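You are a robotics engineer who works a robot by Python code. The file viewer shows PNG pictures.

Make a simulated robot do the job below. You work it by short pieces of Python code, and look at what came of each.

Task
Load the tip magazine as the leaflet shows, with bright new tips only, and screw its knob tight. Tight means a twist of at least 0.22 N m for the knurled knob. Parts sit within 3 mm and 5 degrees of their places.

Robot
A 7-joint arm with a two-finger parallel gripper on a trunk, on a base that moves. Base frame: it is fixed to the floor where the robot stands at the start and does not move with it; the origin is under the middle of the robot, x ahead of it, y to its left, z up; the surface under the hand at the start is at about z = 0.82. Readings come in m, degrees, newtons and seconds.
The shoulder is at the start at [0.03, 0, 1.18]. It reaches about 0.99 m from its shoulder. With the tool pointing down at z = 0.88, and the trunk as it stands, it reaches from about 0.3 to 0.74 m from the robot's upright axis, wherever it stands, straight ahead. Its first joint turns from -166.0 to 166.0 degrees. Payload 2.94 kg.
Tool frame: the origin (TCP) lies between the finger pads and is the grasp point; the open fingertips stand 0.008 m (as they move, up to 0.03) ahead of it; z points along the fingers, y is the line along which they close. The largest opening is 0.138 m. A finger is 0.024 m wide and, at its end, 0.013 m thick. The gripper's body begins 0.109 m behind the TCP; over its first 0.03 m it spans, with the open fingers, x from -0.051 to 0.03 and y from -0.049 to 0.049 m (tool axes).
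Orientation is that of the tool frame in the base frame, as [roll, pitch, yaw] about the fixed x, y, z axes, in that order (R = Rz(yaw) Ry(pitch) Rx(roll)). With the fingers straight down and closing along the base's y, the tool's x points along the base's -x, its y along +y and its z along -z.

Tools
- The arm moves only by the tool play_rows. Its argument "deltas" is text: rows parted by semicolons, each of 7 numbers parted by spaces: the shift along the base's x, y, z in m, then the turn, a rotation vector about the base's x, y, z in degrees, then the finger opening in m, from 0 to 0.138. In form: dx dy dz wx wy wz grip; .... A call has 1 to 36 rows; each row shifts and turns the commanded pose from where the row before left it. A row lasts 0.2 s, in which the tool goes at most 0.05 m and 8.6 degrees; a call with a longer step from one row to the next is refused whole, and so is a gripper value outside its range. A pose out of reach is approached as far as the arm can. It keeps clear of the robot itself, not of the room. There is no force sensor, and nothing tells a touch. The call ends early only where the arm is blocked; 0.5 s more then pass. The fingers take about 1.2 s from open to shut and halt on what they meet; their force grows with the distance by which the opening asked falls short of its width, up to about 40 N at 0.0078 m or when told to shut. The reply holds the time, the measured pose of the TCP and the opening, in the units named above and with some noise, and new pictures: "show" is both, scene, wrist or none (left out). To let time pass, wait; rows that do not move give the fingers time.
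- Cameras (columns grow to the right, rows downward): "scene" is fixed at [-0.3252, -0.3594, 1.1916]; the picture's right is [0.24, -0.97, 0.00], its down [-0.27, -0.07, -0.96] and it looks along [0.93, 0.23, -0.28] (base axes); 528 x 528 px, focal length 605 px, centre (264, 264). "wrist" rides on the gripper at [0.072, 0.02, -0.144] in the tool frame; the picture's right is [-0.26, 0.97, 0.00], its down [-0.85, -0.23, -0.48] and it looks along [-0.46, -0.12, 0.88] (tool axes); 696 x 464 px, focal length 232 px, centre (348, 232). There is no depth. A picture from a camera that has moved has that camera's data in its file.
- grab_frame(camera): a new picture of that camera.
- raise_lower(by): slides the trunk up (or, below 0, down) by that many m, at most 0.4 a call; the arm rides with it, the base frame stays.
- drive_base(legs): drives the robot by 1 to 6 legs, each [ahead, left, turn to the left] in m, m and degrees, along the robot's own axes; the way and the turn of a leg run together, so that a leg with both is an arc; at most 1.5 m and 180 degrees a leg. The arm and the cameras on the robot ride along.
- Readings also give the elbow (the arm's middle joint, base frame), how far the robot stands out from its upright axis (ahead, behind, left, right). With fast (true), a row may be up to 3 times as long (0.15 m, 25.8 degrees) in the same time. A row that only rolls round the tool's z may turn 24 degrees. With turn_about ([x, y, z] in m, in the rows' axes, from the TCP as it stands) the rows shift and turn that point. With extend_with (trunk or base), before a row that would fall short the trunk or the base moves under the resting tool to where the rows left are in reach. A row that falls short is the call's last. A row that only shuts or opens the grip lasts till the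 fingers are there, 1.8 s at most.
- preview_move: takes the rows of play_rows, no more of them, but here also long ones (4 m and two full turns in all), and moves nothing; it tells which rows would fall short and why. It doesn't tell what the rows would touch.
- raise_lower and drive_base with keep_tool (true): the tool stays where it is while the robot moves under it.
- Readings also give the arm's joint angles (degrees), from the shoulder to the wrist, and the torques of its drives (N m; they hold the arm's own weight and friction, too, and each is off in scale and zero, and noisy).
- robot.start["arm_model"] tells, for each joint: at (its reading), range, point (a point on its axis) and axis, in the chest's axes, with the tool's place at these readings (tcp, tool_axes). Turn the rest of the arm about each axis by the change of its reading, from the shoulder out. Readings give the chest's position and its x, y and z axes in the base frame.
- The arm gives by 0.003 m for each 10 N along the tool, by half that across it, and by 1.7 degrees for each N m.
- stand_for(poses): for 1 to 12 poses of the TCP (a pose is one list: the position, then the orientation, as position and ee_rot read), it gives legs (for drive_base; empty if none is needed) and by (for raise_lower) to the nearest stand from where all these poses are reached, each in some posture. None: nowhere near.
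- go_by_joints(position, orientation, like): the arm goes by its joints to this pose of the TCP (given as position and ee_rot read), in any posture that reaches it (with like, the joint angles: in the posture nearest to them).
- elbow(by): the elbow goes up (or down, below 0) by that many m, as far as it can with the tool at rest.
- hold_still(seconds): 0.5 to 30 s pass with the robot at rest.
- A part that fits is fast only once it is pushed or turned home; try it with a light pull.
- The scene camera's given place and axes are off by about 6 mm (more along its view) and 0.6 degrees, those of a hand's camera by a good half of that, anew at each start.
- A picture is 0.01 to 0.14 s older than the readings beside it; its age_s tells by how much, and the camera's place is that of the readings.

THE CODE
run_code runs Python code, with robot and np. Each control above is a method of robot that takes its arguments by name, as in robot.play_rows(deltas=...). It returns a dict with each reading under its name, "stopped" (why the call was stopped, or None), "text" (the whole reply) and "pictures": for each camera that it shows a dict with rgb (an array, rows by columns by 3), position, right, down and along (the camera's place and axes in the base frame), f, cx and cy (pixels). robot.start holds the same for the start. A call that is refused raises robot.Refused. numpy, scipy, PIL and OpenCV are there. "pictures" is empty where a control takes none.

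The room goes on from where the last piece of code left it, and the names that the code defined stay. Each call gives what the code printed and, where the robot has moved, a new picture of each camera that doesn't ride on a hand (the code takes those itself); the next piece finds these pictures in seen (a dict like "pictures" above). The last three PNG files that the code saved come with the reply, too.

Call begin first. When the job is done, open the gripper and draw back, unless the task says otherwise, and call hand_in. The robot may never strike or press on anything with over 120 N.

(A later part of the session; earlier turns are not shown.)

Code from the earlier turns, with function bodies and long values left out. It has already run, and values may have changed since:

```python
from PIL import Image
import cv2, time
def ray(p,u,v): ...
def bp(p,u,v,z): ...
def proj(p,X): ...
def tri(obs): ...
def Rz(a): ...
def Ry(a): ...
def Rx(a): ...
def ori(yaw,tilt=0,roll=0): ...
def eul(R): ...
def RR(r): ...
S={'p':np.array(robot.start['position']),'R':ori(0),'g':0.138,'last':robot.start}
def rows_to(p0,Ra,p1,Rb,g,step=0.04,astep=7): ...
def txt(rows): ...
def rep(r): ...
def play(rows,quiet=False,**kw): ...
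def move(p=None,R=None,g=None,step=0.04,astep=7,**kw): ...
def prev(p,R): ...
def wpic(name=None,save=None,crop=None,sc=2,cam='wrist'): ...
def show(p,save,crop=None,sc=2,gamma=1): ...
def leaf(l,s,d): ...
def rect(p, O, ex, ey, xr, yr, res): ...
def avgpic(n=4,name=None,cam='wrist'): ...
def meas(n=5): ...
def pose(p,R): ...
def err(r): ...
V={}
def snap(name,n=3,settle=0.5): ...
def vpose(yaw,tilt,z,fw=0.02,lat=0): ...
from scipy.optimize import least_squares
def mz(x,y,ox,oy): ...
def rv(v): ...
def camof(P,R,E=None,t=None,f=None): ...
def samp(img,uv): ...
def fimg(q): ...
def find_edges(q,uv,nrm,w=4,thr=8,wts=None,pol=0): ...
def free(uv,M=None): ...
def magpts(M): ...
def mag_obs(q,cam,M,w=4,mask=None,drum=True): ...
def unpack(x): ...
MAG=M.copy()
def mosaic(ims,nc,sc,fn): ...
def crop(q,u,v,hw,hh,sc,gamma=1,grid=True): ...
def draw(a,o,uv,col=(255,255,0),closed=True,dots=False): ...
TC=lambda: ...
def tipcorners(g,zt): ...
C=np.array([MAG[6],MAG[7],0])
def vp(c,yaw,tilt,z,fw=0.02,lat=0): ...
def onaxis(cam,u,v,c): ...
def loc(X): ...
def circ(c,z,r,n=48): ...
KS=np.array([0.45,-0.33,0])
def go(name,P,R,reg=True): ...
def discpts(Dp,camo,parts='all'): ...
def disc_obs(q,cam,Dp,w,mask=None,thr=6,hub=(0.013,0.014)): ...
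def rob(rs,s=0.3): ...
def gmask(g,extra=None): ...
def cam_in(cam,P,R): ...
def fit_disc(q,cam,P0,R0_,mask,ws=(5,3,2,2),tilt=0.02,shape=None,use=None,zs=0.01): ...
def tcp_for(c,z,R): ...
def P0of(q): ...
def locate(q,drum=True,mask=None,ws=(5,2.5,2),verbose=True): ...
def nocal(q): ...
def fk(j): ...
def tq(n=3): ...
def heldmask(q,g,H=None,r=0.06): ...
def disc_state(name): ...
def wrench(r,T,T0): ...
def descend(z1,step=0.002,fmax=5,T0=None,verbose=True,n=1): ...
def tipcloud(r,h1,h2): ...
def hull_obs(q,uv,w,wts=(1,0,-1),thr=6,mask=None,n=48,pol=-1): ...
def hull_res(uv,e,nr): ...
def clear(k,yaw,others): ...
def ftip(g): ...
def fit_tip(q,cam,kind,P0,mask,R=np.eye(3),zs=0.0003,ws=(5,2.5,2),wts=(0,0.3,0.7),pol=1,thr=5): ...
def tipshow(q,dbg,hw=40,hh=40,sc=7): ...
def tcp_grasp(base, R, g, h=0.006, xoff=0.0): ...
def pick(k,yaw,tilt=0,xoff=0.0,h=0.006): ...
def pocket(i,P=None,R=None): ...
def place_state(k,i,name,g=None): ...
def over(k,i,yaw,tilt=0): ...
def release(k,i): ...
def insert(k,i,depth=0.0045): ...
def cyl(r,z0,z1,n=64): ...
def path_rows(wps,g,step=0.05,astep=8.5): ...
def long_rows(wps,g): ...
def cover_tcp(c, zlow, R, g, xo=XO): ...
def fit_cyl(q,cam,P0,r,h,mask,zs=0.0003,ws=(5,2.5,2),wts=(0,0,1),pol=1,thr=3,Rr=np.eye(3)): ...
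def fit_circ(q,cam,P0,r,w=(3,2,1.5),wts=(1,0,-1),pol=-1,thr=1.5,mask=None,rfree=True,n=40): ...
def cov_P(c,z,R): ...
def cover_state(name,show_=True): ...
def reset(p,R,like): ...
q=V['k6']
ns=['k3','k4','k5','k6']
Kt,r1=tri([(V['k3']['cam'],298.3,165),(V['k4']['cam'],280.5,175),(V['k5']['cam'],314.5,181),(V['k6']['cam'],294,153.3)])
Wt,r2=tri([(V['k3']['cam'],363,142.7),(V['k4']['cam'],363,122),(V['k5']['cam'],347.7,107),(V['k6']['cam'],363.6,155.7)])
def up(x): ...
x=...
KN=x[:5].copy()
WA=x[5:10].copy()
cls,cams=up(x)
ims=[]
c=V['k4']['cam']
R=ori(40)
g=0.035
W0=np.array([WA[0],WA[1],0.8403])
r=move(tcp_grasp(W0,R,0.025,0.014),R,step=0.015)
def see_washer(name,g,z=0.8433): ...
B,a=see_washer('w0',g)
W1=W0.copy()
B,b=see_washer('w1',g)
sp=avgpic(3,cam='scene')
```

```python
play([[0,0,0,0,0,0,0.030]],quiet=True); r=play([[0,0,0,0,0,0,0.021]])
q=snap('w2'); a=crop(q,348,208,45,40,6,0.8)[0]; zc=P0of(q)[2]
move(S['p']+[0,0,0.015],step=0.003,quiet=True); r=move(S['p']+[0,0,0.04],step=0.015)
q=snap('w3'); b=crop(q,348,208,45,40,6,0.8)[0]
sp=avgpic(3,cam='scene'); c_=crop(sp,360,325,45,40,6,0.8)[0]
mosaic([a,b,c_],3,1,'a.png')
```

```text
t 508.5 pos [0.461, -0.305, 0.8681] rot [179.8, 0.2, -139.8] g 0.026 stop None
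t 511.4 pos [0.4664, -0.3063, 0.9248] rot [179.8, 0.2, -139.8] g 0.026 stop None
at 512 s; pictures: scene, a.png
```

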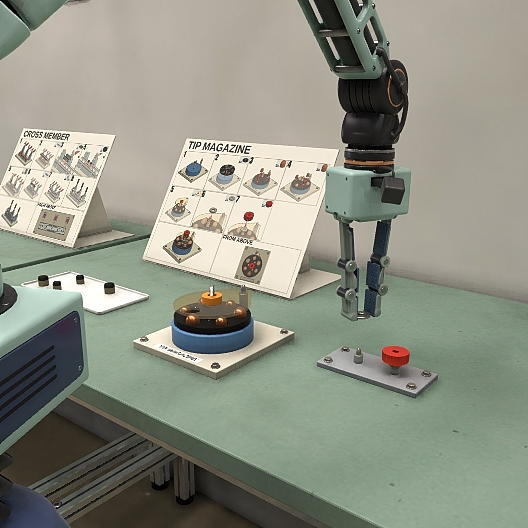

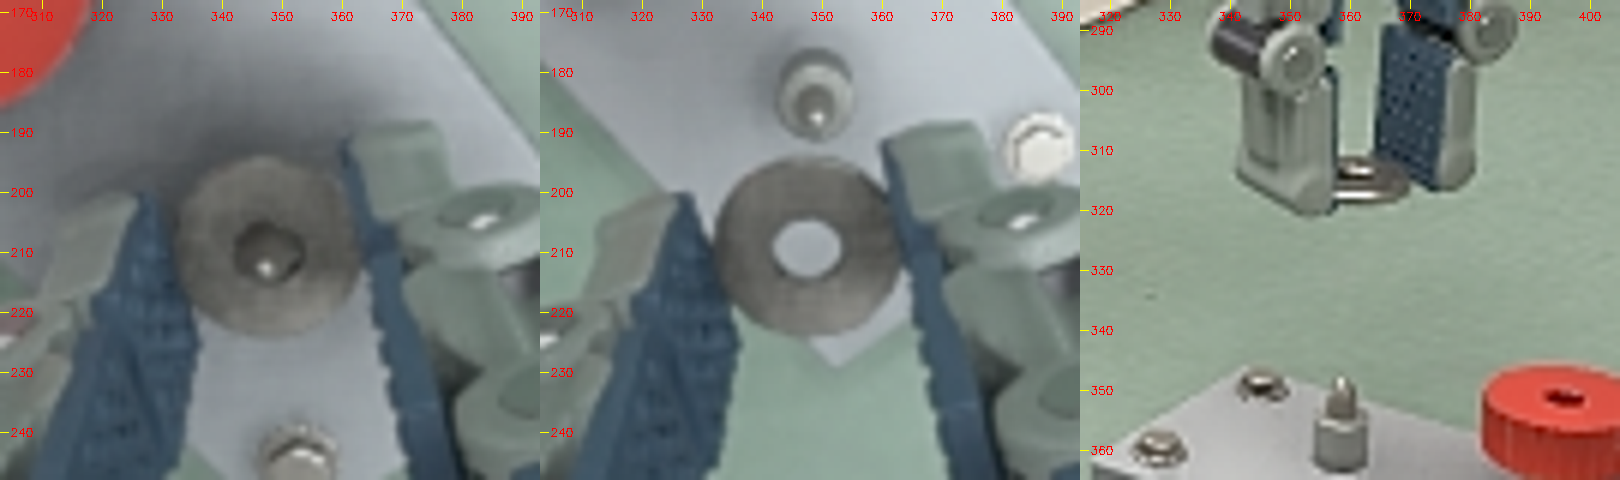

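```python
cam=camof(np.zeros(3),q['cR']); zt=0.8418-zc
N,rn,nn,e=fit_circ(q,cam,bp(cam,347.6,209.4,zt),0.0042,wts=(1/3,1/3,1/3),pol=-1,thr=4); HW=q['cR'].T@N; print(HW*1000,rn,nn)
Rw=ori(10)
def held_P(H,c,z,R): return np.array([c[0],c[1],z])-R@H
move(S['p']+[0,0,0.07],step=0.025,quiet=True)
move(held_P(HW,C,0.965,Rw),Rw,step=0.03,quiet=True)
r=move(held_P(HW,C,0.922,Rw),Rw,step=0.01); print(r['joint angles'])
def held_state(name,H,g,rad,h0,h1):
    q=snap(name); tc=TC(); pts=cyl(rad,-h1,-h0)+H
    cam=locate(q,drum=False,mask=gmask(g,[proj(tc,pts)]),ws=(4,2,1.5))
    h=q['P']+q['R']@H; print('held-C',np.round((h-C)*1000,2))
    a,o=crop(q,345,195,65,55,5,0.8); draw(a,o,proj(cam,magpts(MAG)[0]),(255,0,0),dots=True)
    draw(a,o,proj(cam,circ(h,h[2],0.0042)));draw(a,o,proj(cam,circ(C,0.9125,0.003)),(0,255,255));draw(a,o,proj(cam,circ(C,0.8985,0.015)),(0,255,255))
    return h-C,a
e,a=held_state('wp0',HW,0.026,0.0135,-0.002,0.002)
move(S['p']+[-0.8*e[0],-0.8*e[1],0.918-e[2]],quiet=True)
e,b=held_state('wp1',HW,0.026,0.0135,-0.002,0.002); mosaic([a,b],2,1,'a.png')
```

```text
[ 0.4904 -0.6651 26.5761] 0.004169332427986725 40
t 516.3 pos [0.487, -0.0835, 0.9476] rot [-179.9, -0.1, -169.8] g 0.026 stop None
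[17.0, 31.6, 8.3, 109.3, -7.0, 39.6, -14.8]
loc n 66 med 0.074 dP [-1.44  0.49  0.43] dR [0.02 0.06 0.19] read [-0.7  0.  -0.7]
held-C [ -1.47   0.5  922.43]
loc n 65 med 0.053 dP [-1.49  0.25  0.65] dR [-0.    0.05  0.17] read [-1.1 -0.9 -0.5]
held-C [ -0.34  -0.15 918.21]
at 518 s; pictures: scene, a.png
```

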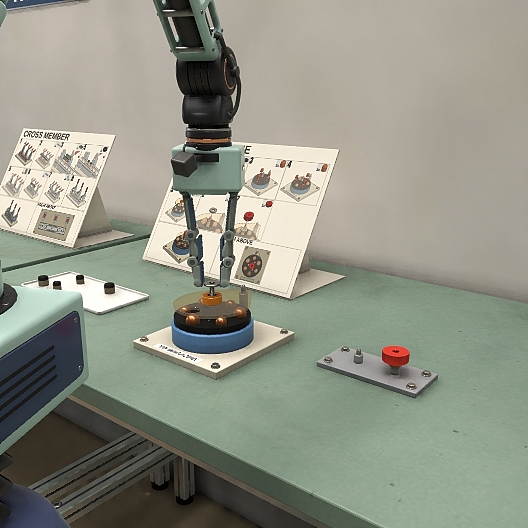

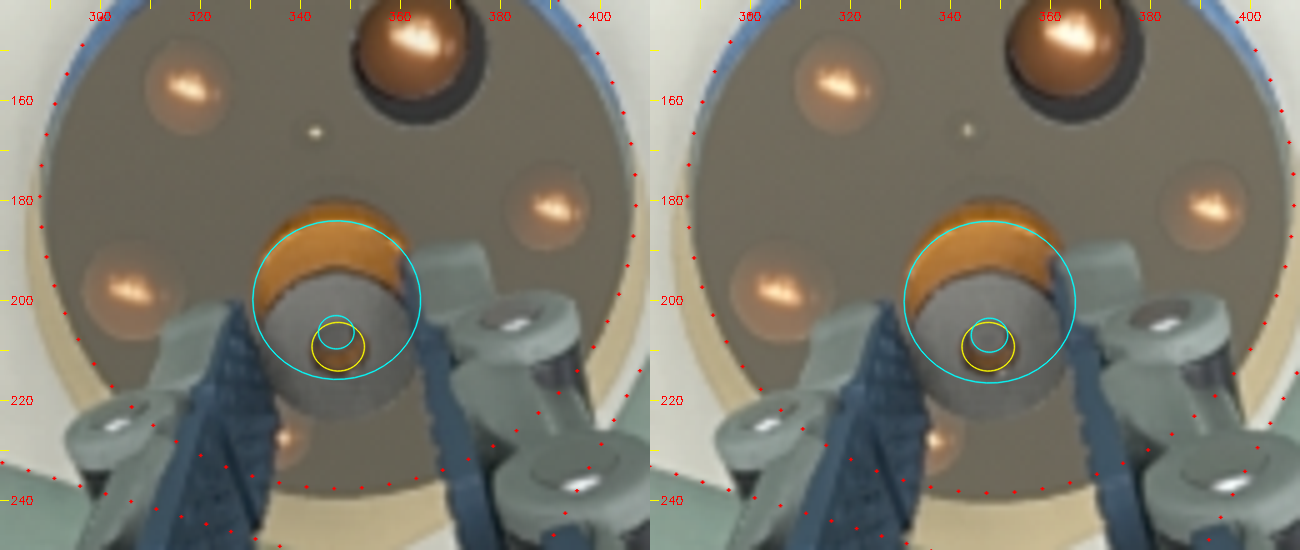

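```python
zoff=S['p'][2]-e[2]
ok,T0=descend(zoff+0.8995,0.0015,fmax=2.5)
e,a=held_state('wp2',HW,0.026,0.0135,-0.002,0.002)
sp=avgpic(3,cam='scene'); c_=crop(sp,212,295,65,55,5,0.8)[0]; mosaic([a,c_],2,1.2,'a.png')
```

```text
z 0.9426 read [-0.9 -0.1  0.4] Fz 0.7 W [-2.   0.4  0.9] [-0.3  -0.52 -0.03] g 0.026
z 0.9411 read [-1.2  0.2  0.8] Fz -0.5 W [ 0.4 -0.2 -0.6] [0.07 0.11 0.01] g 0.026
z 0.9396 read [-1.6 -0.2  1.4] Fz -0.4 W [ 0.7 -0.3 -0.5] [ 0.07  0.17 -0.01] g 0.026
z 0.9381 read [-1.2 -1.5  1.1] Fz -1.2 W [-0.6  0.4 -0.4] [0.05 0.09 0.01] g 0.026
z 0.9366 read [-1.8 -1.7  2.6] Fz -0.5 W [ 0.5 -0.1 -0.4] [ 0.13  0.19 -0.01] g 0.026
z 0.9351 read [-0.8 -0.9  2.4] Fz -0.4 W [ 0.5 -0.2 -0.5] [ 0.07  0.14 -0.  ] g 0.026
z 0.9336 read [ 0.2 -0.3  1.1] Fz -2.4 W [-1.6  0.4  0. ] [0.09 0.38 0.01] g 0.026
z 0.9321 read [-0.1 -1.4  1.6] Fz -1.1 W [ 0.6 -0.1 -0.5] [ 0.13  0.44 -0.  ] g 0.026
z 0.9306 read [-0.7  0.  -0.6] Fz -2.0 W [-0.5 -1.3 -0.4] [-0.09  0.59  0.01] g 0.026
z 0.9291 read [-2.  -0.7  1.8] Fz -0.6 W [ 0.7 -0.6 -0.3] [ 0.02  0.4  -0.01] g 0.026
z 0.9276 read [-1.1 -0.3  1.4] Fz 0.7 W [ 1.  -0.3  0.5] [0.06 0.3  0.  ] g 0.026
z 0.9261 read [-1.1 -0.3  2.8] Fz 3.2 W [-0.2 -0.7  5.2] [0.15 0.7  0.02] g 0.026
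loc n 66 med 0.075 dP [-1.8   0.61  2.97] dR [0.02 0.07 0.2 ] read [-1.  -0.3  2.8]
held-C [ -0.65   0.22 902.54]
at 531 s; pictures: scene, a.png
```

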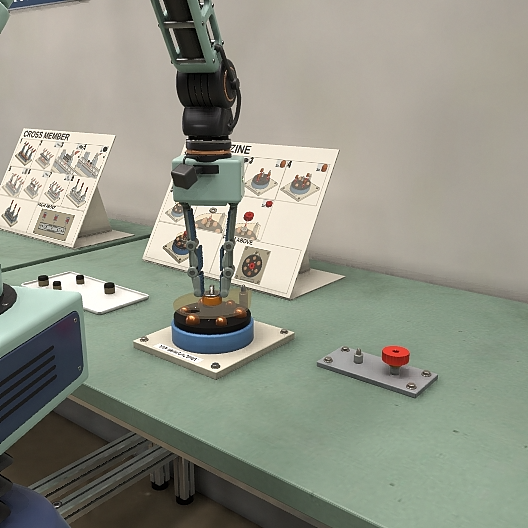

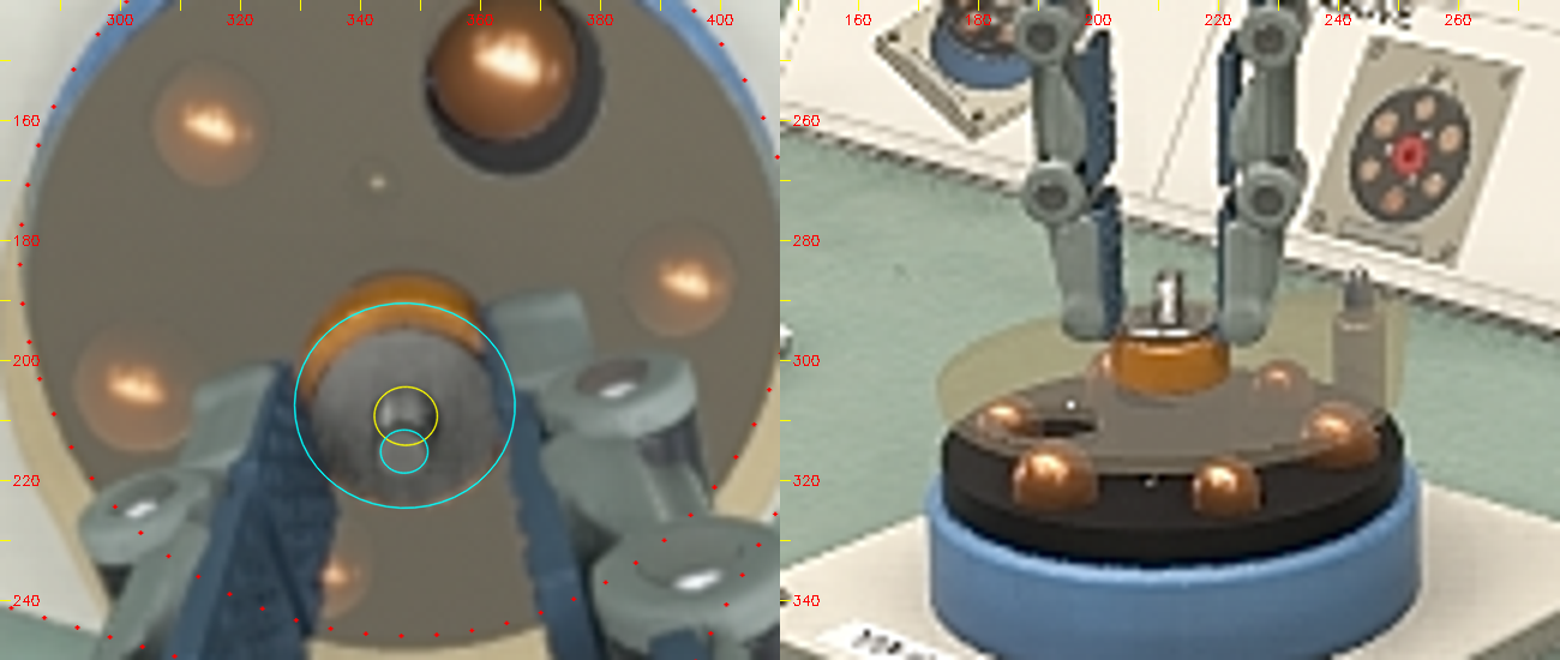

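```python
move(S['p']+[0,0,0.002],quiet=True)
play([[0,0,0,0,0,0,0.04]],quiet=True)
move(S['p']+[0,0,0.025],step=0.008,quiet=True); move(S['p']+[0,0,0.03],step=0.015,quiet=True)
q=snap('wd'); a=crop(q,345,185,65,55,5,0.8)[0]; sp=avgpic(3,cam='scene'); c_=crop(sp,212,300,43,36,8,0.8)[0][:550,:650]; mosaic([a,c_],2,1.2,'a.png')
K0=np.array([KN[0],KN[1],0.848]); R=ori(65); g=0.048
move(tcp_grasp(K0,R,0.036,0.105),R,g=g,quiet=True); r=move(tcp_grasp(K0,R,0.036,0.022),R,step=0.02); print(r['joint angles'])
def see_knob(name,g,K0):
    q=snap(name); cam=camof([q['cp'][0],q['cp'][1],P0of(q)[2]],q['cR'])
    B,n,med,dbg=fit_cyl(q,cam,K0,0.0177,0.0122,gmask(g),wts=(0,0.5,0.5),pol=1,ws=(4,2,1.5),thr=3); print(np.round((B-K0)*1000,2),n,round(med,2),err(S['last'])[0])
    return B,tipshow(q,dbg,50,45,6)
B,a=see_knob('n0',g,K0); Image.fromarray(a).save('b.png')
```

```text
t 538.0 pos [0.4362, -0.3569, 0.9016] rot [179.8, 0.0, -115.3] g 0.0479 stop None
[52.0, 46.3, 15.1, 92.1, -15.9, 43.9, -94.7]
[ 2.17  0.97 -1.09] 80 0.23 [-0.7 -0.3  0.9]
at 539 s; pictures: scene, a.png, b.png
```

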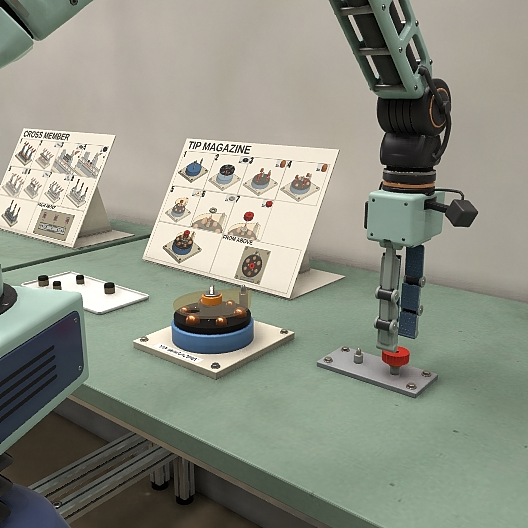

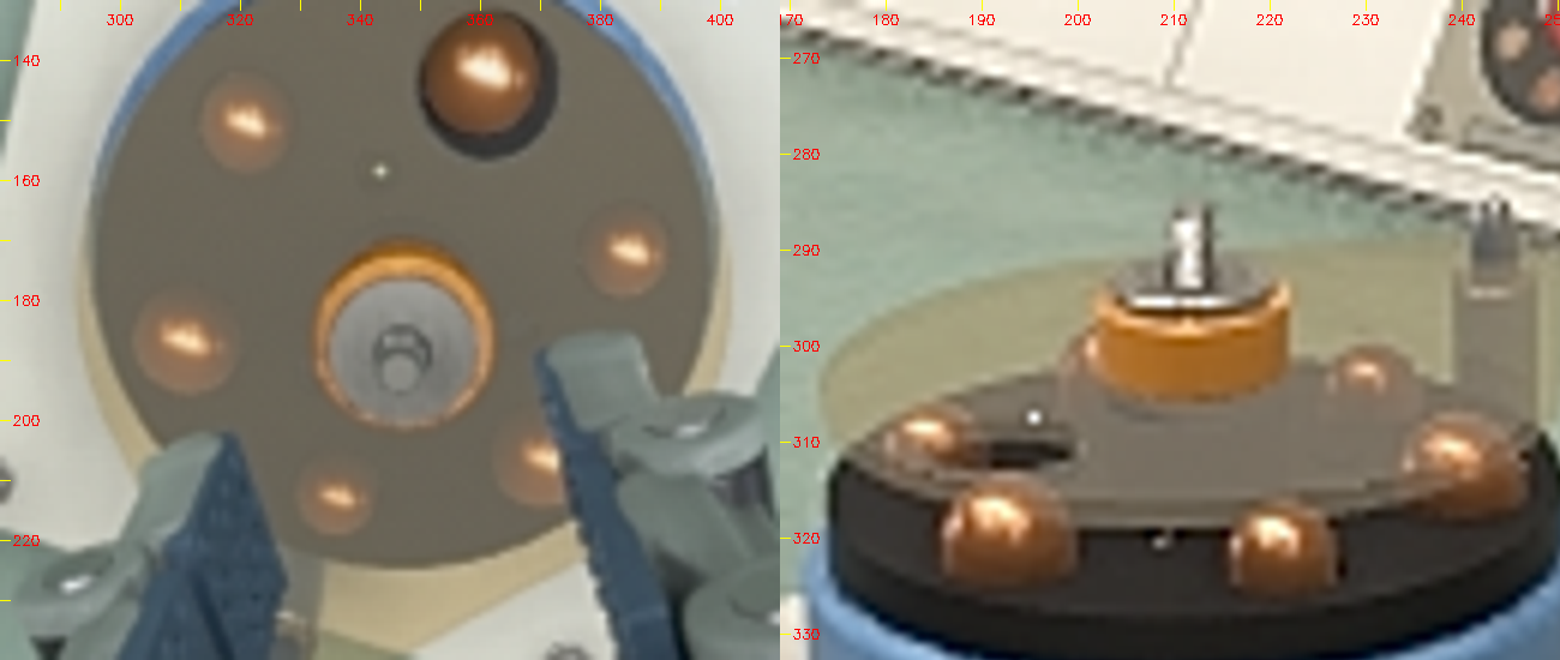

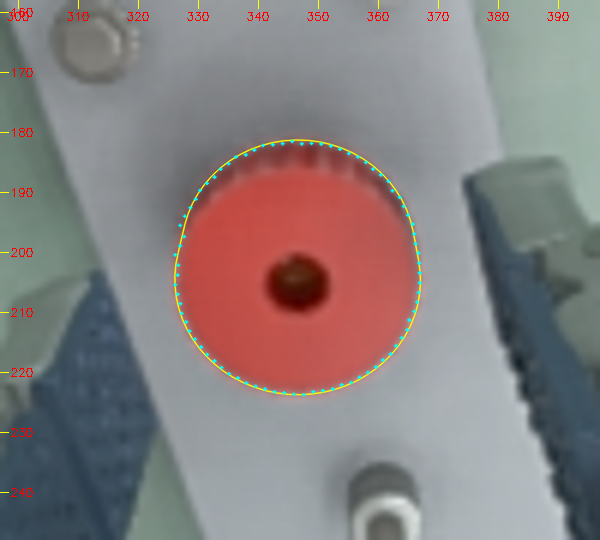

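```python
K1=K0.copy(); K1[:2]+=0.7*(B-K0)[:2]
move(tcp_grasp(K1,R,0.036,0.013),R,step=0.005,quiet=True)
ok,T0=descend(tcp_grasp(K1,R,0.036,-0.001)[2],0.005,fmax=3)
for it in range(3):
    B,a=see_knob('n1',g,K1); d=R.T@(B-K1); print('tool',d*1000)
    if abs(d[0])<0.0005 and abs(d[1])<0.001: break
    K1[:2]+=0.7*(B-K1)[:2]; move(tcp_grasp(K1,R,0.036,-0.001),R,quiet=True)
play([[0,0,0,0,0,0,0.040]],quiet=True); r=play([[0,0,0,0,0,0,0.028]])
q=snap('n2'); b=crop(q,348,208,50,45,6,0.8)[0]; zc=P0of(q)[2]
T0,r=tq(1)
for i in range(4):
    move(S['p']+[0,0,0.002],quiet=True); T,r=tq(1); w,fz=wrench(r,T,T0); print('Fz %.1f'%fz,err(r)[0],r['gripper_width'])
    if fz<-8: break
q=snap('n3'); sp=avgpic(3,cam='scene'); c_=crop(sp,390,350,50,45,6,0.8)[0]
mosaic([a,b,c_],3,0.9,'a.png')
```

```text
z 0.8869 read [ 0.5 -0.2  0. ] Fz -0.1 W [ 1.1 -0.8 -0.3] [0.23 0.33 0.  ] g 0.0479
z 0.8819 read [-0.4 -0.6  1.1] Fz -0.5 W [ 1.  -0.8 -0.7] [0.25 0.29 0.01] g 0.0479
z 0.8779 read [-0.6 -0.4  0.6] Fz -0.2 W [ 0.5 -0.5 -0.4] [ 0.12  0.13 -0.  ] g 0.0479
[ 0.59 -0.55 -0.59] 70 0.17 [-0.6 -0.4  0.6]
tool [ 0.2543 -0.7649  0.5884]
t 545.5 pos [0.4378, -0.3563, 0.8785] rot [179.9, 0.1, -115.2] g 0.0341 stop None
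Fz 0.0 [ 0.   0.2 -0.5] 0.0341
Fz 0.2 [-1.2 -0.6  0.8] 0.0341
Fz 0.2 [-0.5  0.3  1.3] 0.0341
Fz 0.4 [-0.6 -1.5  0.4] 0.0341
at 551 s; pictures: scene, a.png
```

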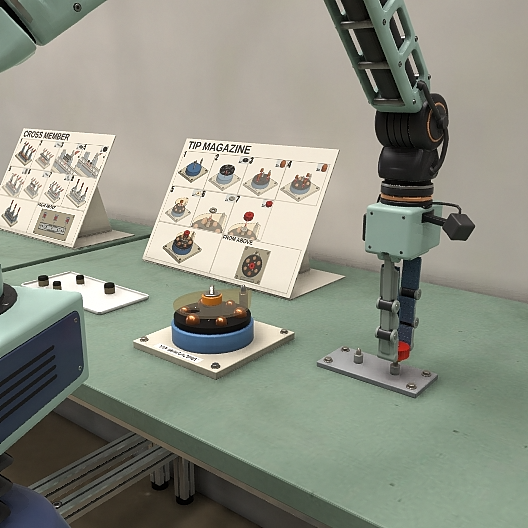

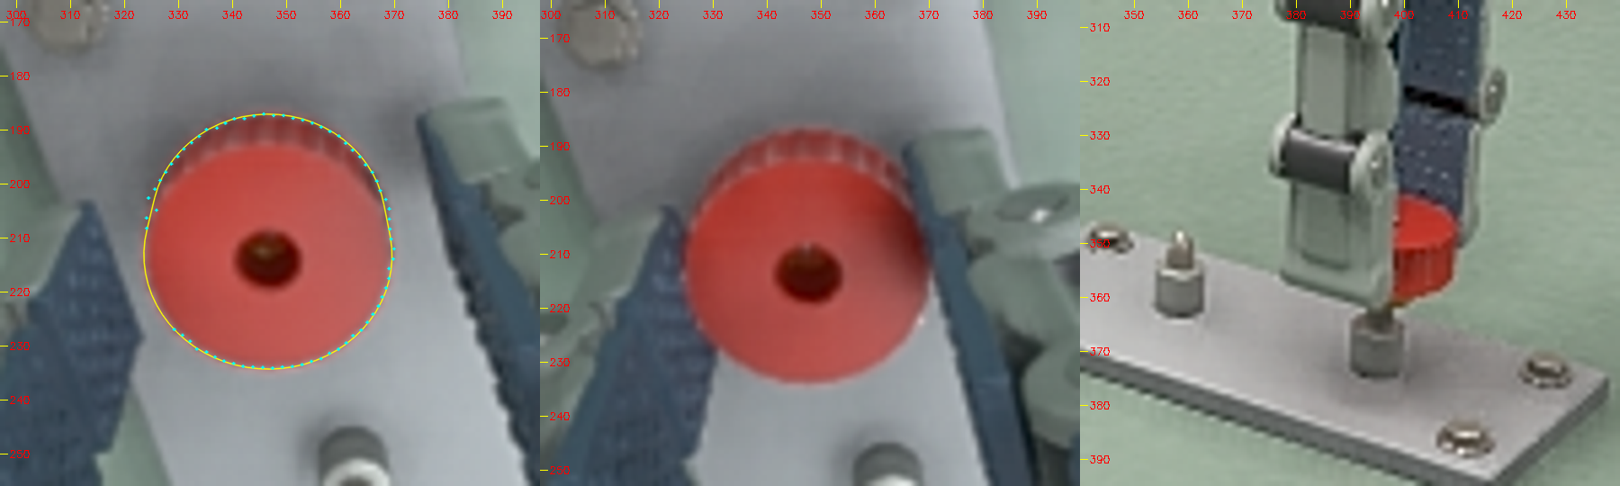

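```python
move(S['p']+[0,0,0.012],step=0.003,quiet=True); move(S['p']+[0,0,0.05],step=0.015,quiet=True)
q=snap('n4'); cam=camof(np.zeros(3),q['cR'])
for zb in (0.848-zc-0.001,0.848-zc,0.848-zc+0.001):
    B,n,med,dbg=fit_cyl(q,cam,np.array([0,0,zb]),0.0173,0.0122,gmask(0.034),wts=(0,0.5,0.5),pol=1,ws=(3,2,1.5),thr=3,zs=0.00002)
    N,rn,nn,e=fit_circ(q,cam,bp(cam,347.7,213.7,zb+0.0122),0.0044,wts=(1,0,0),pol=1,thr=4)
    print(zb,q['cR'].T@B*1000,n,round(med,2),q['cR'].T@N*1000,rn,nn)
a=tipshow(q,dbg,50,45,6)
move(S['p']+[0,0,0.06],step=0.02,quiet=True)
Rk=ori(105); r=move([C[0],C[1],0.99],Rk,step=0.03); print(r['joint angles'])
r=move([C[0],C[1],0.965],Rk,step=0.01)
sp=avgpic(3,cam='scene'); c_=crop(sp,212,280,37,34,8,0.8)[0][:540,:600]; c_=np.pad(c_,((0,540-c_.shape[0]),(0,600-c_.shape[1]),(0,0))); mosaic([a,c_],2,1.2,'a.png'); print(r['text'])
```

```text
-0.031121311475409863 [-0.0859 -0.6245 31.1169] 41 0.28 [-0.2185 -0.4866 18.9213] 0.004434823275591419 40
-0.030121311475409862 [ 0.2852 -0.6031 30.118 ] 41 0.17 [ 0.2097 -0.3666 17.9213] 0.004408445482071045 40
-0.02912131147540986 [ 0.675  -0.5405 29.1203] 41 0.09 [ 0.6386 -0.247  16.9213] 0.00438243936168274 40
t 557.4 pos [0.4873, -0.0821, 0.9888] rot [-179.8, -0.1, -75.1] g 0.0341 stop None
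[33.8, 29.9, 29.5, 108.3, -19.7, 46.7, -98.8]
t 558.3 pos [0.4874, -0.0835, 0.9647] rot [-179.8, 0.1, -75.3] g 0.0341 stop None
time_s: 558.3
position: [0.4874, -0.0835, 0.9647]
ee_rot: [-179.8, 0.1, -75.3]
gripper_width: 0.0341
joint angles: [34.0, 32.7, 29.4, 109.3, -22.4, 43.6, -96.8]
joint torques: [-0.07, -17.9, 2.06, -6.4, -0.28, 0.0, -0.1]
elbow: [0.2207, -0.112, 1.4683]
joints allow a turn about the tool's z of: [340.0, -110.0]
trunk travel left (down, up): [-0.4, 0.054]
robot x, y, heading: [-0.0005, 0.0002, 0.2]
stands out: [0.539, 0.283, 0.283, 0.283]
chest position: [0.0004, -0.0007, 1.1806]
chest axes: [[1.0, 0.0, 0.0], [0.0, 1.0, 0.0], [0.0, 0.0, 1.0]]
at 558 s; pictures: scene, a.png
```

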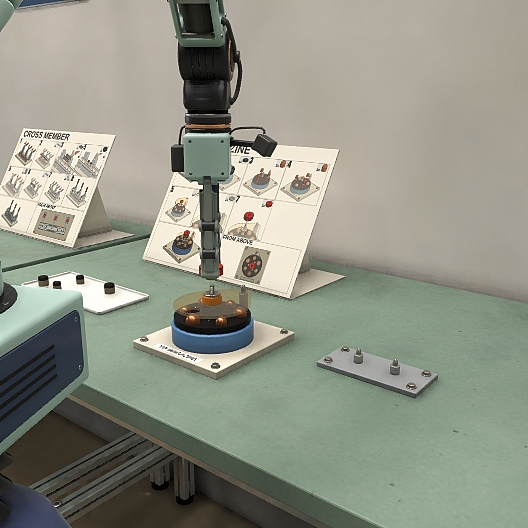

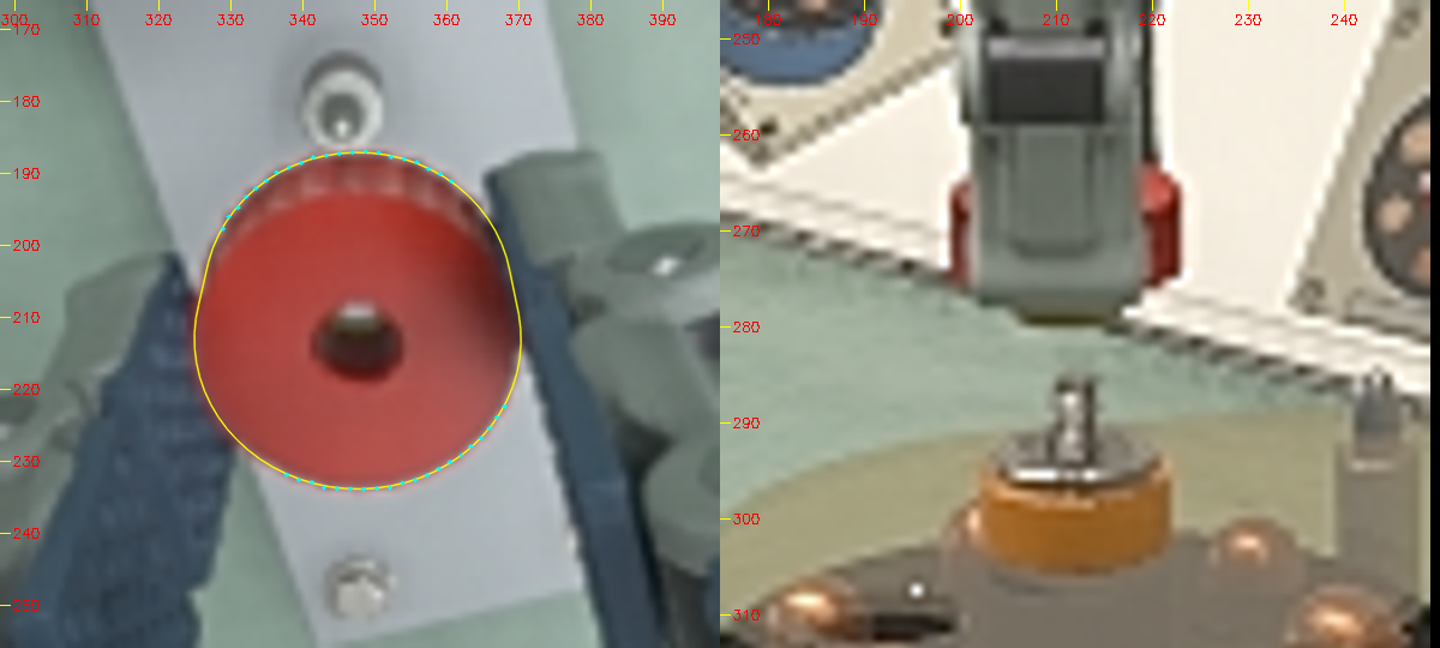

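```python
HK=np.array([0.0003,-0.0006,0.030])
Rk=ori(150); r=move(held_P(HK,C,0.934,Rk),Rk); print(r['joint angles'])
def knob_state(name,g=0.034):
    q=snap(name); tc=TC(); pts=cyl(0.018,-0.014,0.001)+HK
    cam=locate(q,drum=False,mask=gmask(g,[proj(tc,pts)]),ws=(4,2,1.5))
    h=q['P']+q['R']@HK; print('knob-C',np.round((h-C)*1000,2))
    a,o=crop(q,345,195,65,55,5,0.8); draw(a,o,proj(cam,magpts(MAG)[0]),(255,0,0),dots=True)
    draw(a,o,proj(cam,circ(h,h[2]+0.0122,0.0044)));draw(a,o,proj(cam,circ(C,0.8985,0.015)),(0,255,255))
    return h-C,a
e,a=knob_state('np0')
move(S['p']+[-0.8*e[0],-0.8*e[1],-0.005],quiet=True)
e,a=knob_state('np1')
move(S['p']+[-0.6*e[0],-0.6*e[1],-0.002],quiet=True)
e,a=knob_state('np2'); zoff=S['p'][2]-e[2]
ok,T0=descend(zoff+0.912,0.001,fmax=3)
e,a=knob_state('np3')
sp=avgpic(3,cam='scene'); c_=crop(sp,212,285,37,34,9,0.8)[0][:550,:650]; mosaic([a,c_],2,1.2,'a.png')
```

```text
t 560.1 pos [0.4856, -0.0854, 0.9645] rot [-180.0, -0.2, -29.8] g 0.0341 stop None
[42.0, 35.6, 39.9, 109.5, -31.1, 46.1, -135.3]
loc n 65 med 0.043 dP [-1.33 -1.38  1.39] dR [-0.02 -0.01  0.03] read [-1.6 -0.9  0.5]
knob-C [ -1.33  -1.39 935.39]
loc n 66 med 0.052 dP [-1.09 -2.06  1.21] dR [-0.02 -0.01 -0.01] read [-2.2 -1.3  0.4]
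knob-C [ -0.02  -0.96 930.21]
loc n 65 med 0.059 dP [-0.53 -2.47  1.75] dR [-0.02 -0.   -0.01] read [-0.3 -2.2  1.8]
knob-C [  0.55  -0.8  928.75]
z 0.9560 read [-0.3 -2.1  2.8] Fz 0.3 W [ 0.2 -0.3  0.3] [0.09 0.09 0.01] g 0.0341
z 0.9550 read [-1.4 -1.1  2.8] Fz -0.0 W [-0.  -0.1  0.1] [ 0.08 -0.01  0.01] g 0.0341
z 0.9540 read [-1.3 -0.7  1. ] Fz -0.1 W [ 0.6 -0.1 -0.2] [ 0.04  0.12 -0.01] g 0.0341
z 0.9530 read [-1.5  0.5  3. ] Fz 0.0 W [ 0.7  0.1 -0.1] [-0.01  0.17  0.01] g 0.0341
z 0.9520 read [-1.3  1.1  0.7] Fz 0.7 W [ 1.9 -0.6  0.1] [0.05 0.43 0.02] g 0.0341
z 0.9510 read [-1.1  0.9  1.4] Fz 3.0 W [ 1.9 -1.   2.2] [0.   0.38 0.01] g 0.0341
loc n 65 med 0.069 dP [-0.68 -1.17  2.1 ] dR [-0.03 -0.04 -0.  ] read [-1.1  0.8  1.3]
knob-C [  0.42   0.5  923.1 ]
at 570 s; pictures: scene, a.png
```

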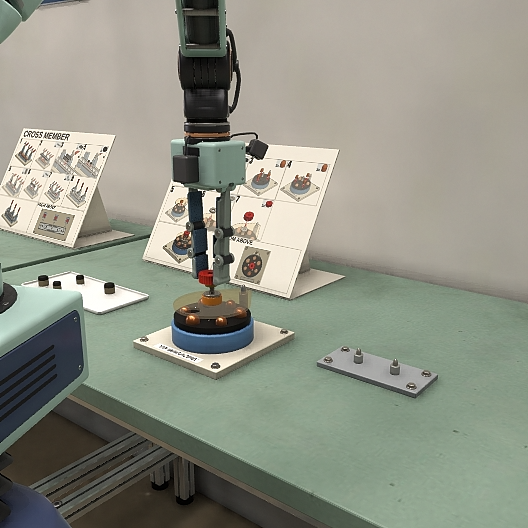

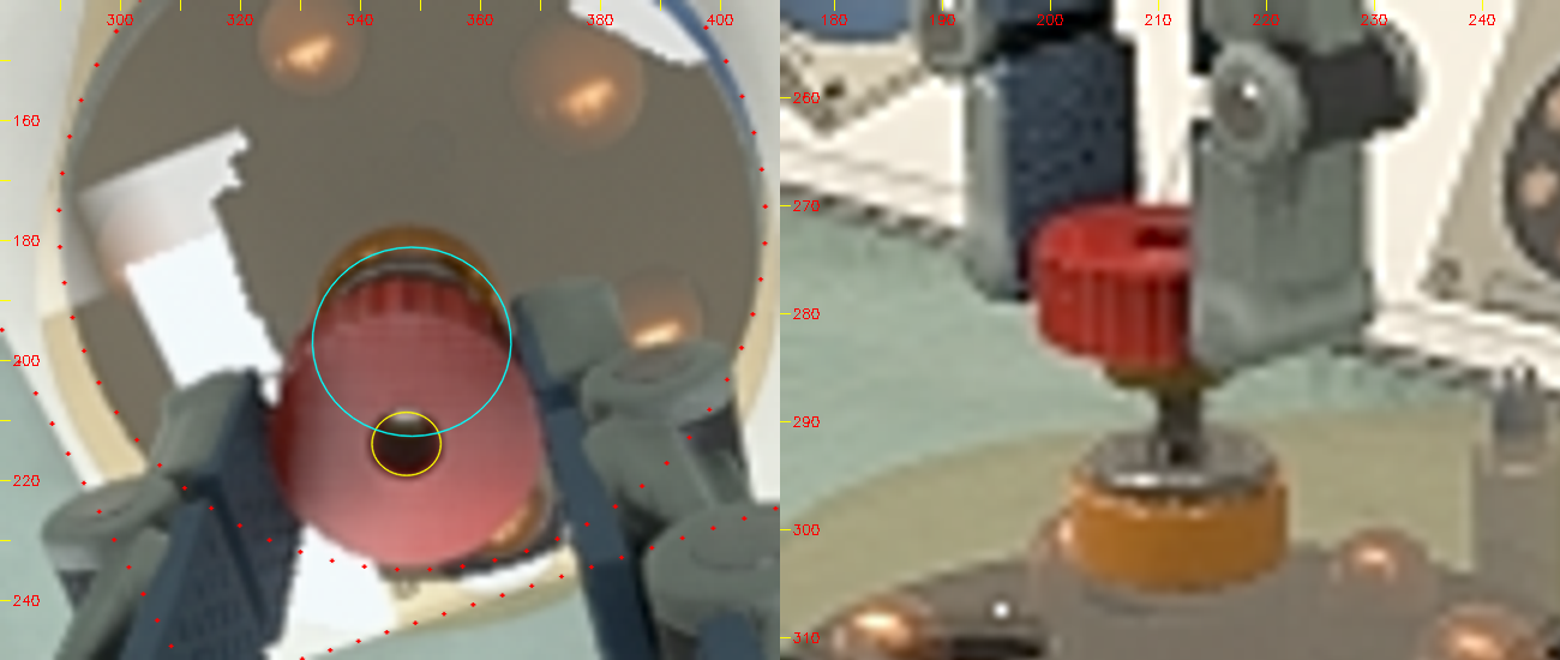

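```python
q=V['n4']; cam=camof(np.zeros(3),q['cR'])
for zt in (-0.018,-0.020,-0.022):
    N,rn,nn,e_=fit_circ(q,cam,bp(cam,347.7,213,zt),0.0175,wts=(1,-0.5,-0.5),pol=-1,thr=3,mask=gmask(0.034),n=90); print(zt,q['cR'].T@N*1000,rn,nn)
HK=np.array([-0.0006,-0.0008,0.034])
move(S['p']+[0.0004,-0.0010,0.003],quiet=True)
e,a=knob_state('np4'); 
if np.hypot(e[0],e[1])>0.0005: move(S['p']+[-0.6*e[0],-0.6*e[1],0],quiet=True); e,a=knob_state('np4')
zoff=S['p'][2]-e[2]
ok,T0=descend(zoff+0.910,0.001,fmax=3)
e,a=knob_state('np5')
sp=avgpic(3,cam='scene'); c_=crop(sp,212,285,37,34,9,0.8)[0][:550,:650]; mosaic([a,c_],2,1.2,'a.png')
```

```text
-0.018 [ 2.1231 -0.3563 18.    ] 0.019169082274422072 41
-0.02 [ 1.2924 -0.5975 20.    ] 0.019403347533615285 41
-0.022 [-1.6637 -1.2742 22.    ] 0.01768206730585527 46
loc n 65 med 0.059 dP [-1.3  -0.52  1.88] dR [-0.01 -0.01 -0.02] read [-1.   0.9  0.9]
knob-C [ -0.5    0.78 921.88]
loc n 65 med 0.069 dP [-1.36 -1.02  1.78] dR [-0.01 -0.01 -0.03] read [-2.2  0.1  1.4]
knob-C [ -0.25  -0.18 921.78]
z 0.9530 read [-2.3  0.2  1.6] Fz -0.7 W [ 0.4  0.1 -0.8] [0.   0.09 0.  ] g 0.0341
z 0.9520 read [-2.5  0.4  1. ] Fz -0.2 W [ 0.4 -0.1 -0.3] [0.03 0.11 0.01] g 0.0341
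z 0.9510 read [-3.3 -0.2  0.2] Fz -0.8 W [ 1.1  0.3 -1. ] [-0.06  0.29  0.01] g 0.0341
z 0.9500 read [-1.1  0.8  2.5] Fz -0.5 W [ 1.4 -0.1 -0.8] [0.04 0.39 0.02] g 0.0341
z 0.9490 read [-1.6  0.1  1.5] Fz -0.1 W [-0.2  0.3 -0. ] [-0.07 -0.04 -0.02] g 0.0341
z 0.9480 read [-1.2  0.1  1.8] Fz -0.6 W [ 0.9  0.  -0.6] [0.02 0.28 0.  ] g 0.0341
z 0.9470 read [-0.7 -0.2  1.6] Fz -0.6 W [ 1.7  0.1 -0.9] [-0.03  0.46 -0.  ] g 0.0341
z 0.9460 read [-1.  -0.1  0.6] Fz -0.3 W [ 0.7  0.  -0.3] [-0.02  0.22 -0.01] g 0.0341
z 0.9450 read [-1.9 -0.6  0.5] Fz -0.5 W [-0.4  0.6  0.2] [0.02 0.09 0.02] g 0.0341
z 0.9440 read [-1.9 -0.6  1.5] Fz 2.4 W [-0.  -0.   2.9] [0.06 0.15 0.01] g 0.0341
z 0.9430 read [-1.9 -0.6  2.5] Fz 4.4 W [ 0.6 -0.3  4.8] [ 0.1   0.38 -0.01] g 0.0341
loc n 65 med 0.079 dP [-0.85 -0.81  3.41] dR [-0.01 -0.04 -0.01] read [-1.9 -0.6  2.5]
knob-C [  0.27   0.03 912.41]
at 584 s; pictures: scene, a.png
```

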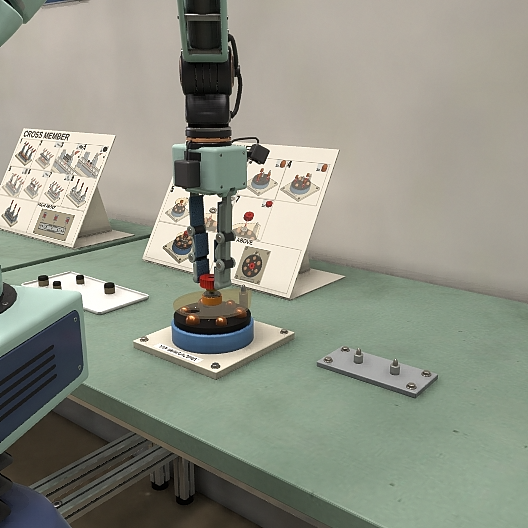

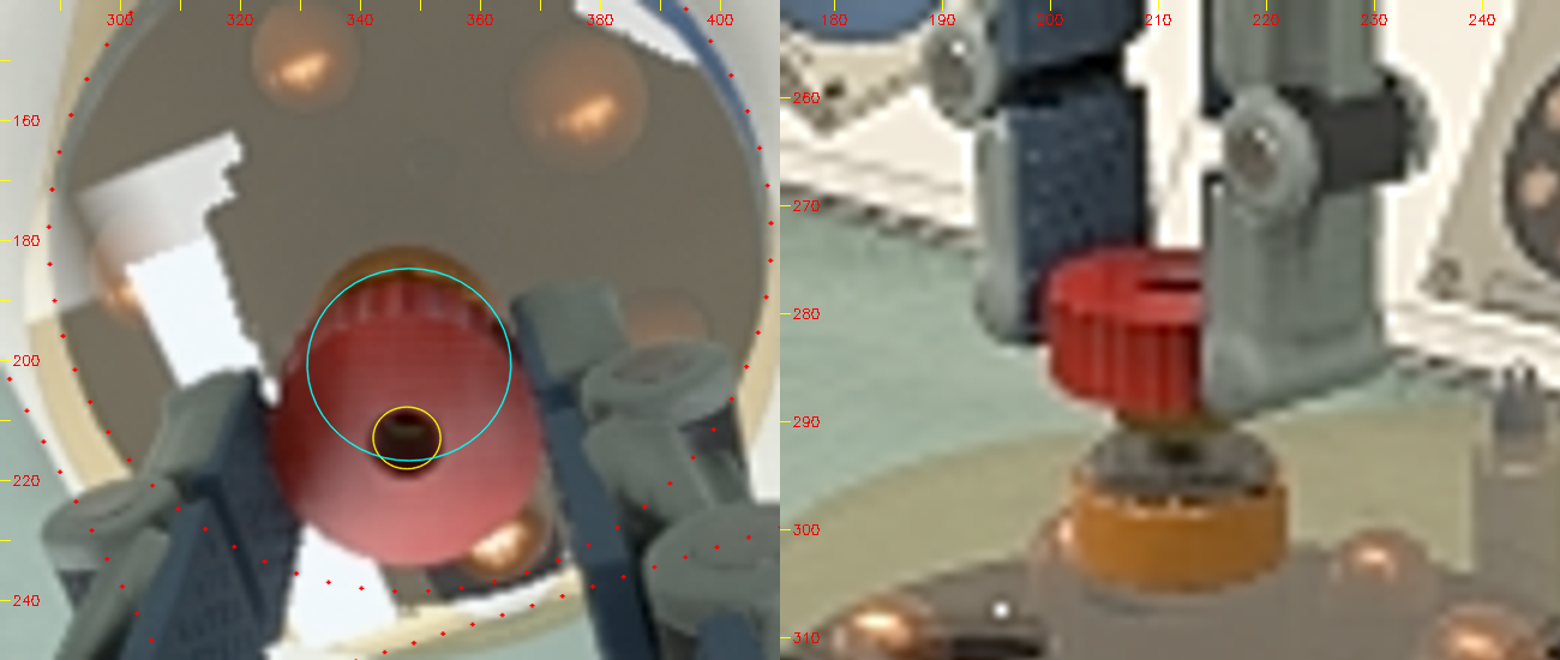

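```python
YAW={'y':150.0}
AX=S['p']+S['R']@np.array([HK[0],HK[1],0])   # commanded point on the knob's axis at TCP height
def turn(da,dz=0.0,step=7.5):
    global AX
    n=int(np.ceil(abs(da)/step)); rows=[]; p=S['p'].copy(); Rr=S['R'].copy()
    for i in range(n):
        YAW['y']+=da/n; AX=AX+[0,0,dz/n]; R1=ori(YAW['y']); p1=AX-R1@np.array([HK[0],HK[1],0])
        rows+=rows_to(p,Rr,p1,R1,S['g'],0.04,8.5); p=p1;Rr=R1
    return play(rows,quiet=True)
def status(r0,T0,g=0.034):
    q=snap('st',2); tc=TC(); pts=cyl(0.018,-0.014,0.001)+HK
    locate(q,drum=False,mask=gmask(g,[proj(tc,pts)]),ws=(4,2,1.5),verbose=False); h=q['P']+q['R']@HK-C
    T=np.array(q['tq']); w,fz=wrench(S['last'],T,T0)
    print('yaw %.0f'%YAW['y'],'j7',q['j'][6],'t7 move %.2f rest %.2f'%(r0['joint torques'][6],T[6]),'knob',np.round(h*1000,2),'dP',np.round((q['P']-q['cp'])*1000,1),'Fz %.1f'%fz,np.round(w[:2],1),'lag %.2f'%err(S['last'])[1][2],'g',q['g'])
    return q,h,T
for i in range(10):
    r=turn(-30,-0.001/12); q,h,T=status(r,T0)
    if r['stopped'] or abs(T[6]+0.11)>0.25: break
sp=avgpic(3,cam='scene'); c_=crop(sp,212,285,37,34,9,0.8)[0][:550,:650]; mosaic([crop(q,345,195,65,55,5,0.8)[0],c_],2,1.2,'a.png')
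```

```text
yaw 120 j7 -108.8 t7 move -0.06 rest -0.10 knob [  0.3   -0.32 911.93] dP [-0.9 -1.2  3. ] Fz 7.5 [0.2 1. ] lag 0.30 g 0.0341
yaw 90 j7 -83.8 t7 move -0.07 rest -0.09 knob [  0.3   -0.2  912.11] dP [-0.8 -1.   3.3] Fz 4.3 [-0.9  3.3] lag 0.30 g 0.0341
yaw 60 j7 -58.9 t7 move -0.09 rest -0.13 knob [ -0.02  -0.09 911.9 ] dP [-1.1 -0.9  3.1] Fz 3.3 [4.7 2.8] lag 0.10 g 0.0341
yaw 30 j7 -34.2 t7 move -0.10 rest -0.11 knob [ -0.11  -0.03 911.54] dP [-1.2 -0.9  2.9] Fz 3.7 [1.  3.7] lag 0.00 g 0.0341
yaw 0 j7 -9.0 t7 move -0.07 rest -0.13 knob [ -0.08   0.02 911.63] dP [-1.2 -0.8  3. ] Fz 1.1 [3.1 1.8] lag -0.20 g 0.0341
yaw -30 j7 15.7 t7 move -0.08 rest -0.14 knob [  0.09   0.12 911.46] dP [-1.  -0.7  3. ] Fz 1.3 [4.3 2.5] lag 0.10 g 0.0341
yaw -60 j7 40.6 t7 move -0.08 rest -0.09 knob [  0.25  -0.   911.38] dP [-0.9 -0.9  3. ] Fz 0.2 [2.  2.5] lag -0.30 g 0.0345
yaw -90 j7 65.6 t7 move -0.09 rest -0.11 knob [  0.39  -0.18 911.44] dP [-0.7 -1.   3.1] Fz 1.4 [0.2 4.9] lag -0.20 g 0.034
yaw -120 j7 90.3 t7 move -0.07 rest -0.09 knob [  0.46  -0.31 911.21] dP [-0.6 -1.1  3. ] Fz 2.3 [2.3 6. ] lag 0.10 g 0.034
yaw -150 j7 115.4 t7 move -0.09 rest -0.11 knob [  0.12  -0.41 911.08] dP [-1.  -1.2  2.9] Fz -1.9 [0.4 6. ] lag 0.10 g 0.034
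at 600 s; pictures: scene, a.png
```

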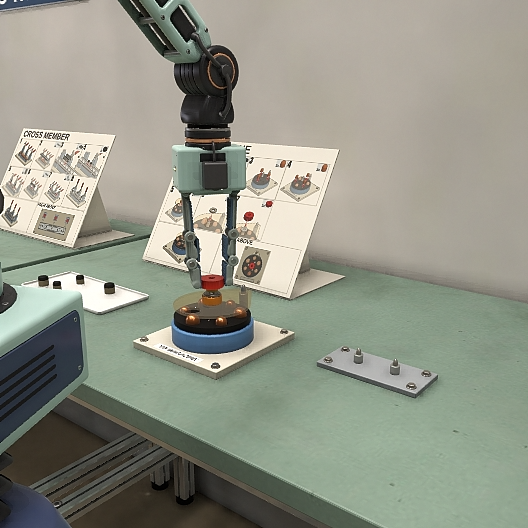

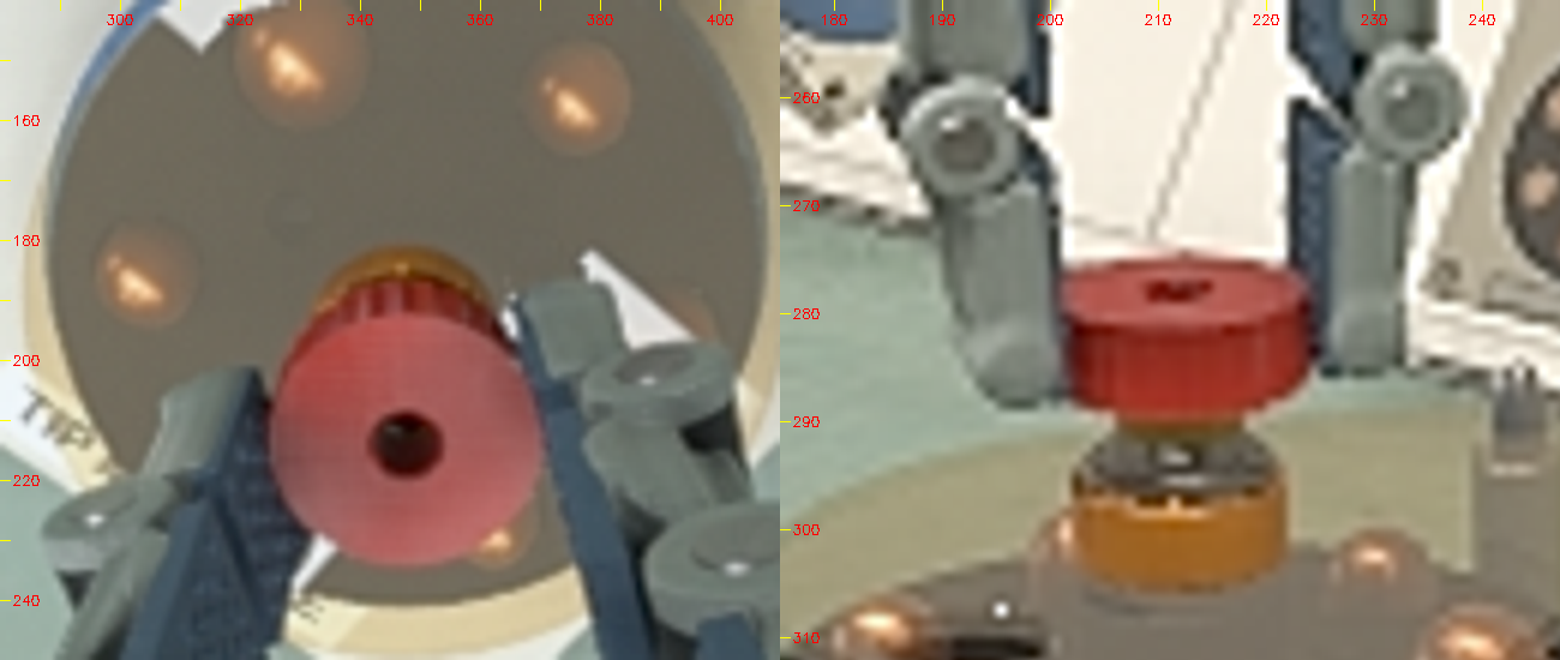

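```python
def regrip(zc_knob,yaw0=160,g=0.027):
    global AX,T0
    play([[0,0,0,0,0,0,0.047]],quiet=True)
    dz=(zc_knob+0.0315-0.0013)-AX[2]
    r=turn(yaw0-YAW['y'],dz,step=8.4)
    q=snap('rg',2); locate(q,drum=False,mask=gmask(0.047,[proj(TC(),cyl(0.02,-0.016,0.002)+HK)]),ws=(4,2,1.5),verbose=False)
    c=q['P']+q['R']@np.array([HK[0],HK[1],0])-C; print('before grip: axis off',np.round(c*1000,2),q['j'])
    if np.hypot(c[0],c[1])>0.0012:
        d=np.array([-0.5*c[0],-0.5*c[1],0]); AX=AX+d; move(S['p']+d,quiet=True)
    play([[0,0,0,0,0,0,0.039]],quiet=True); T0,r=tq(1); play([[0,0,0,0,0,0,g]],quiet=True)
    return q
def stroke(yend=-170,step=30,pitch=0.0011,lim=0.10):
    while YAW['y']>yend+1e-6:
        da=min(step,YAW['y']-yend); r=turn(-da,-pitch*da/360); q,h,T=status(r,T0)
        if r['stopped'] or abs(T[6]+0.11)>lim or abs(r['joint torques'][6]+0.08)>lim: return False,h
    return True,h
HK=np.array([-0.0003,-0.0008,0.0315])
q=regrip(0.9111); a=crop(q,345,195,65,55,5,0.8)[0]
ok,h=stroke()
sp=avgpic(3,cam='scene'); c_=crop(sp,212,285,37,34,9,0.8)[0][:550,:650]; mosaic([a,c_],2,1.2,'a.png')
```

```text
before grip: axis off [ -0.71  -0.38 944.99] [42.2, 38.7, 40.7, 109.5, -35.3, 45.1, -141.7]
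yaw 130 j7 -116.9 t7 move -0.09 rest -0.08 knob [ -0.63   0.16 913.16] dP [-1.7 -0.7  3.5] Fz 1.5 [-1.5  2.3] lag 0.30 g 0.0362
yaw 100 j7 -92.1 t7 move -0.10 rest -0.13 knob [ -0.37   0.68 913.01] dP [-1.4 -0.2  3.4] Fz -0.4 [0.3 1.6] lag 0.40 g 0.0362
yaw 70 j7 -66.6 t7 move -0.11 rest -0.12 knob [ -0.17   0.4  913.23] dP [-1.3 -0.4  3.7] Fz 4.1 [2.7 1.8] lag -0.00 g 0.0362
yaw 40 j7 -42.5 t7 move -0.07 rest -0.16 knob [  0.49   0.65 912.78] dP [-0.6 -0.2  3.3] Fz 3.1 [3.  2.6] lag 0.20 g 0.0356
yaw 10 j7 -17.4 t7 move -0.08 rest -0.08 knob [  0.6    0.23 912.66] dP [-0.5 -0.6  3.3] Fz 0.7 [3.6 2.9] lag 0.00 g 0.0356
yaw -20 j7 7.8 t7 move -0.10 rest -0.09 knob [  0.93  -0.21 912.57] dP [-0.2 -1.   3.3] Fz 0.5 [4.4 2.1] lag -0.10 g 0.0356
yaw -50 j7 32.7 t7 move -0.08 rest -0.10 knob [  0.77  -0.66 912.52] dP [-0.4 -1.5  3.4] Fz -1.1 [4.1 2.5] lag -0.10 g 0.0356
yaw -80 j7 57.5 t7 move -0.05 rest -0.08 knob [  0.27  -0.56 912.45] dP [-0.9 -1.4  3.4] Fz -2.6 [-2.4  3.1] lag -0.30 g 0.0356
yaw -110 j7 82.6 t7 move -0.11 rest -0.10 knob [  0.19  -1.07 912.14] dP [-0.9 -1.9  3.2] Fz -3.9 [2.2 2.5] lag -0.30 g 0.0356
yaw -140 j7 107.2 t7 move -0.14 rest -0.14 knob [ -0.22  -0.62 912.12] dP [-1.3 -1.4  3.2] Fz -5.0 [-3.9  7. ] lag 0.10 g 0.0356
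yaw -170 j7 132.3 t7 move -0.09 rest -0.14 knob [ -0.76  -0.43 912.2 ] dP [-1.9 -1.2  3.4] Fz -8.3 [2.4 6.2] lag 0.10 g 0.0356
at 629 s; pictures: scene, a.png
```

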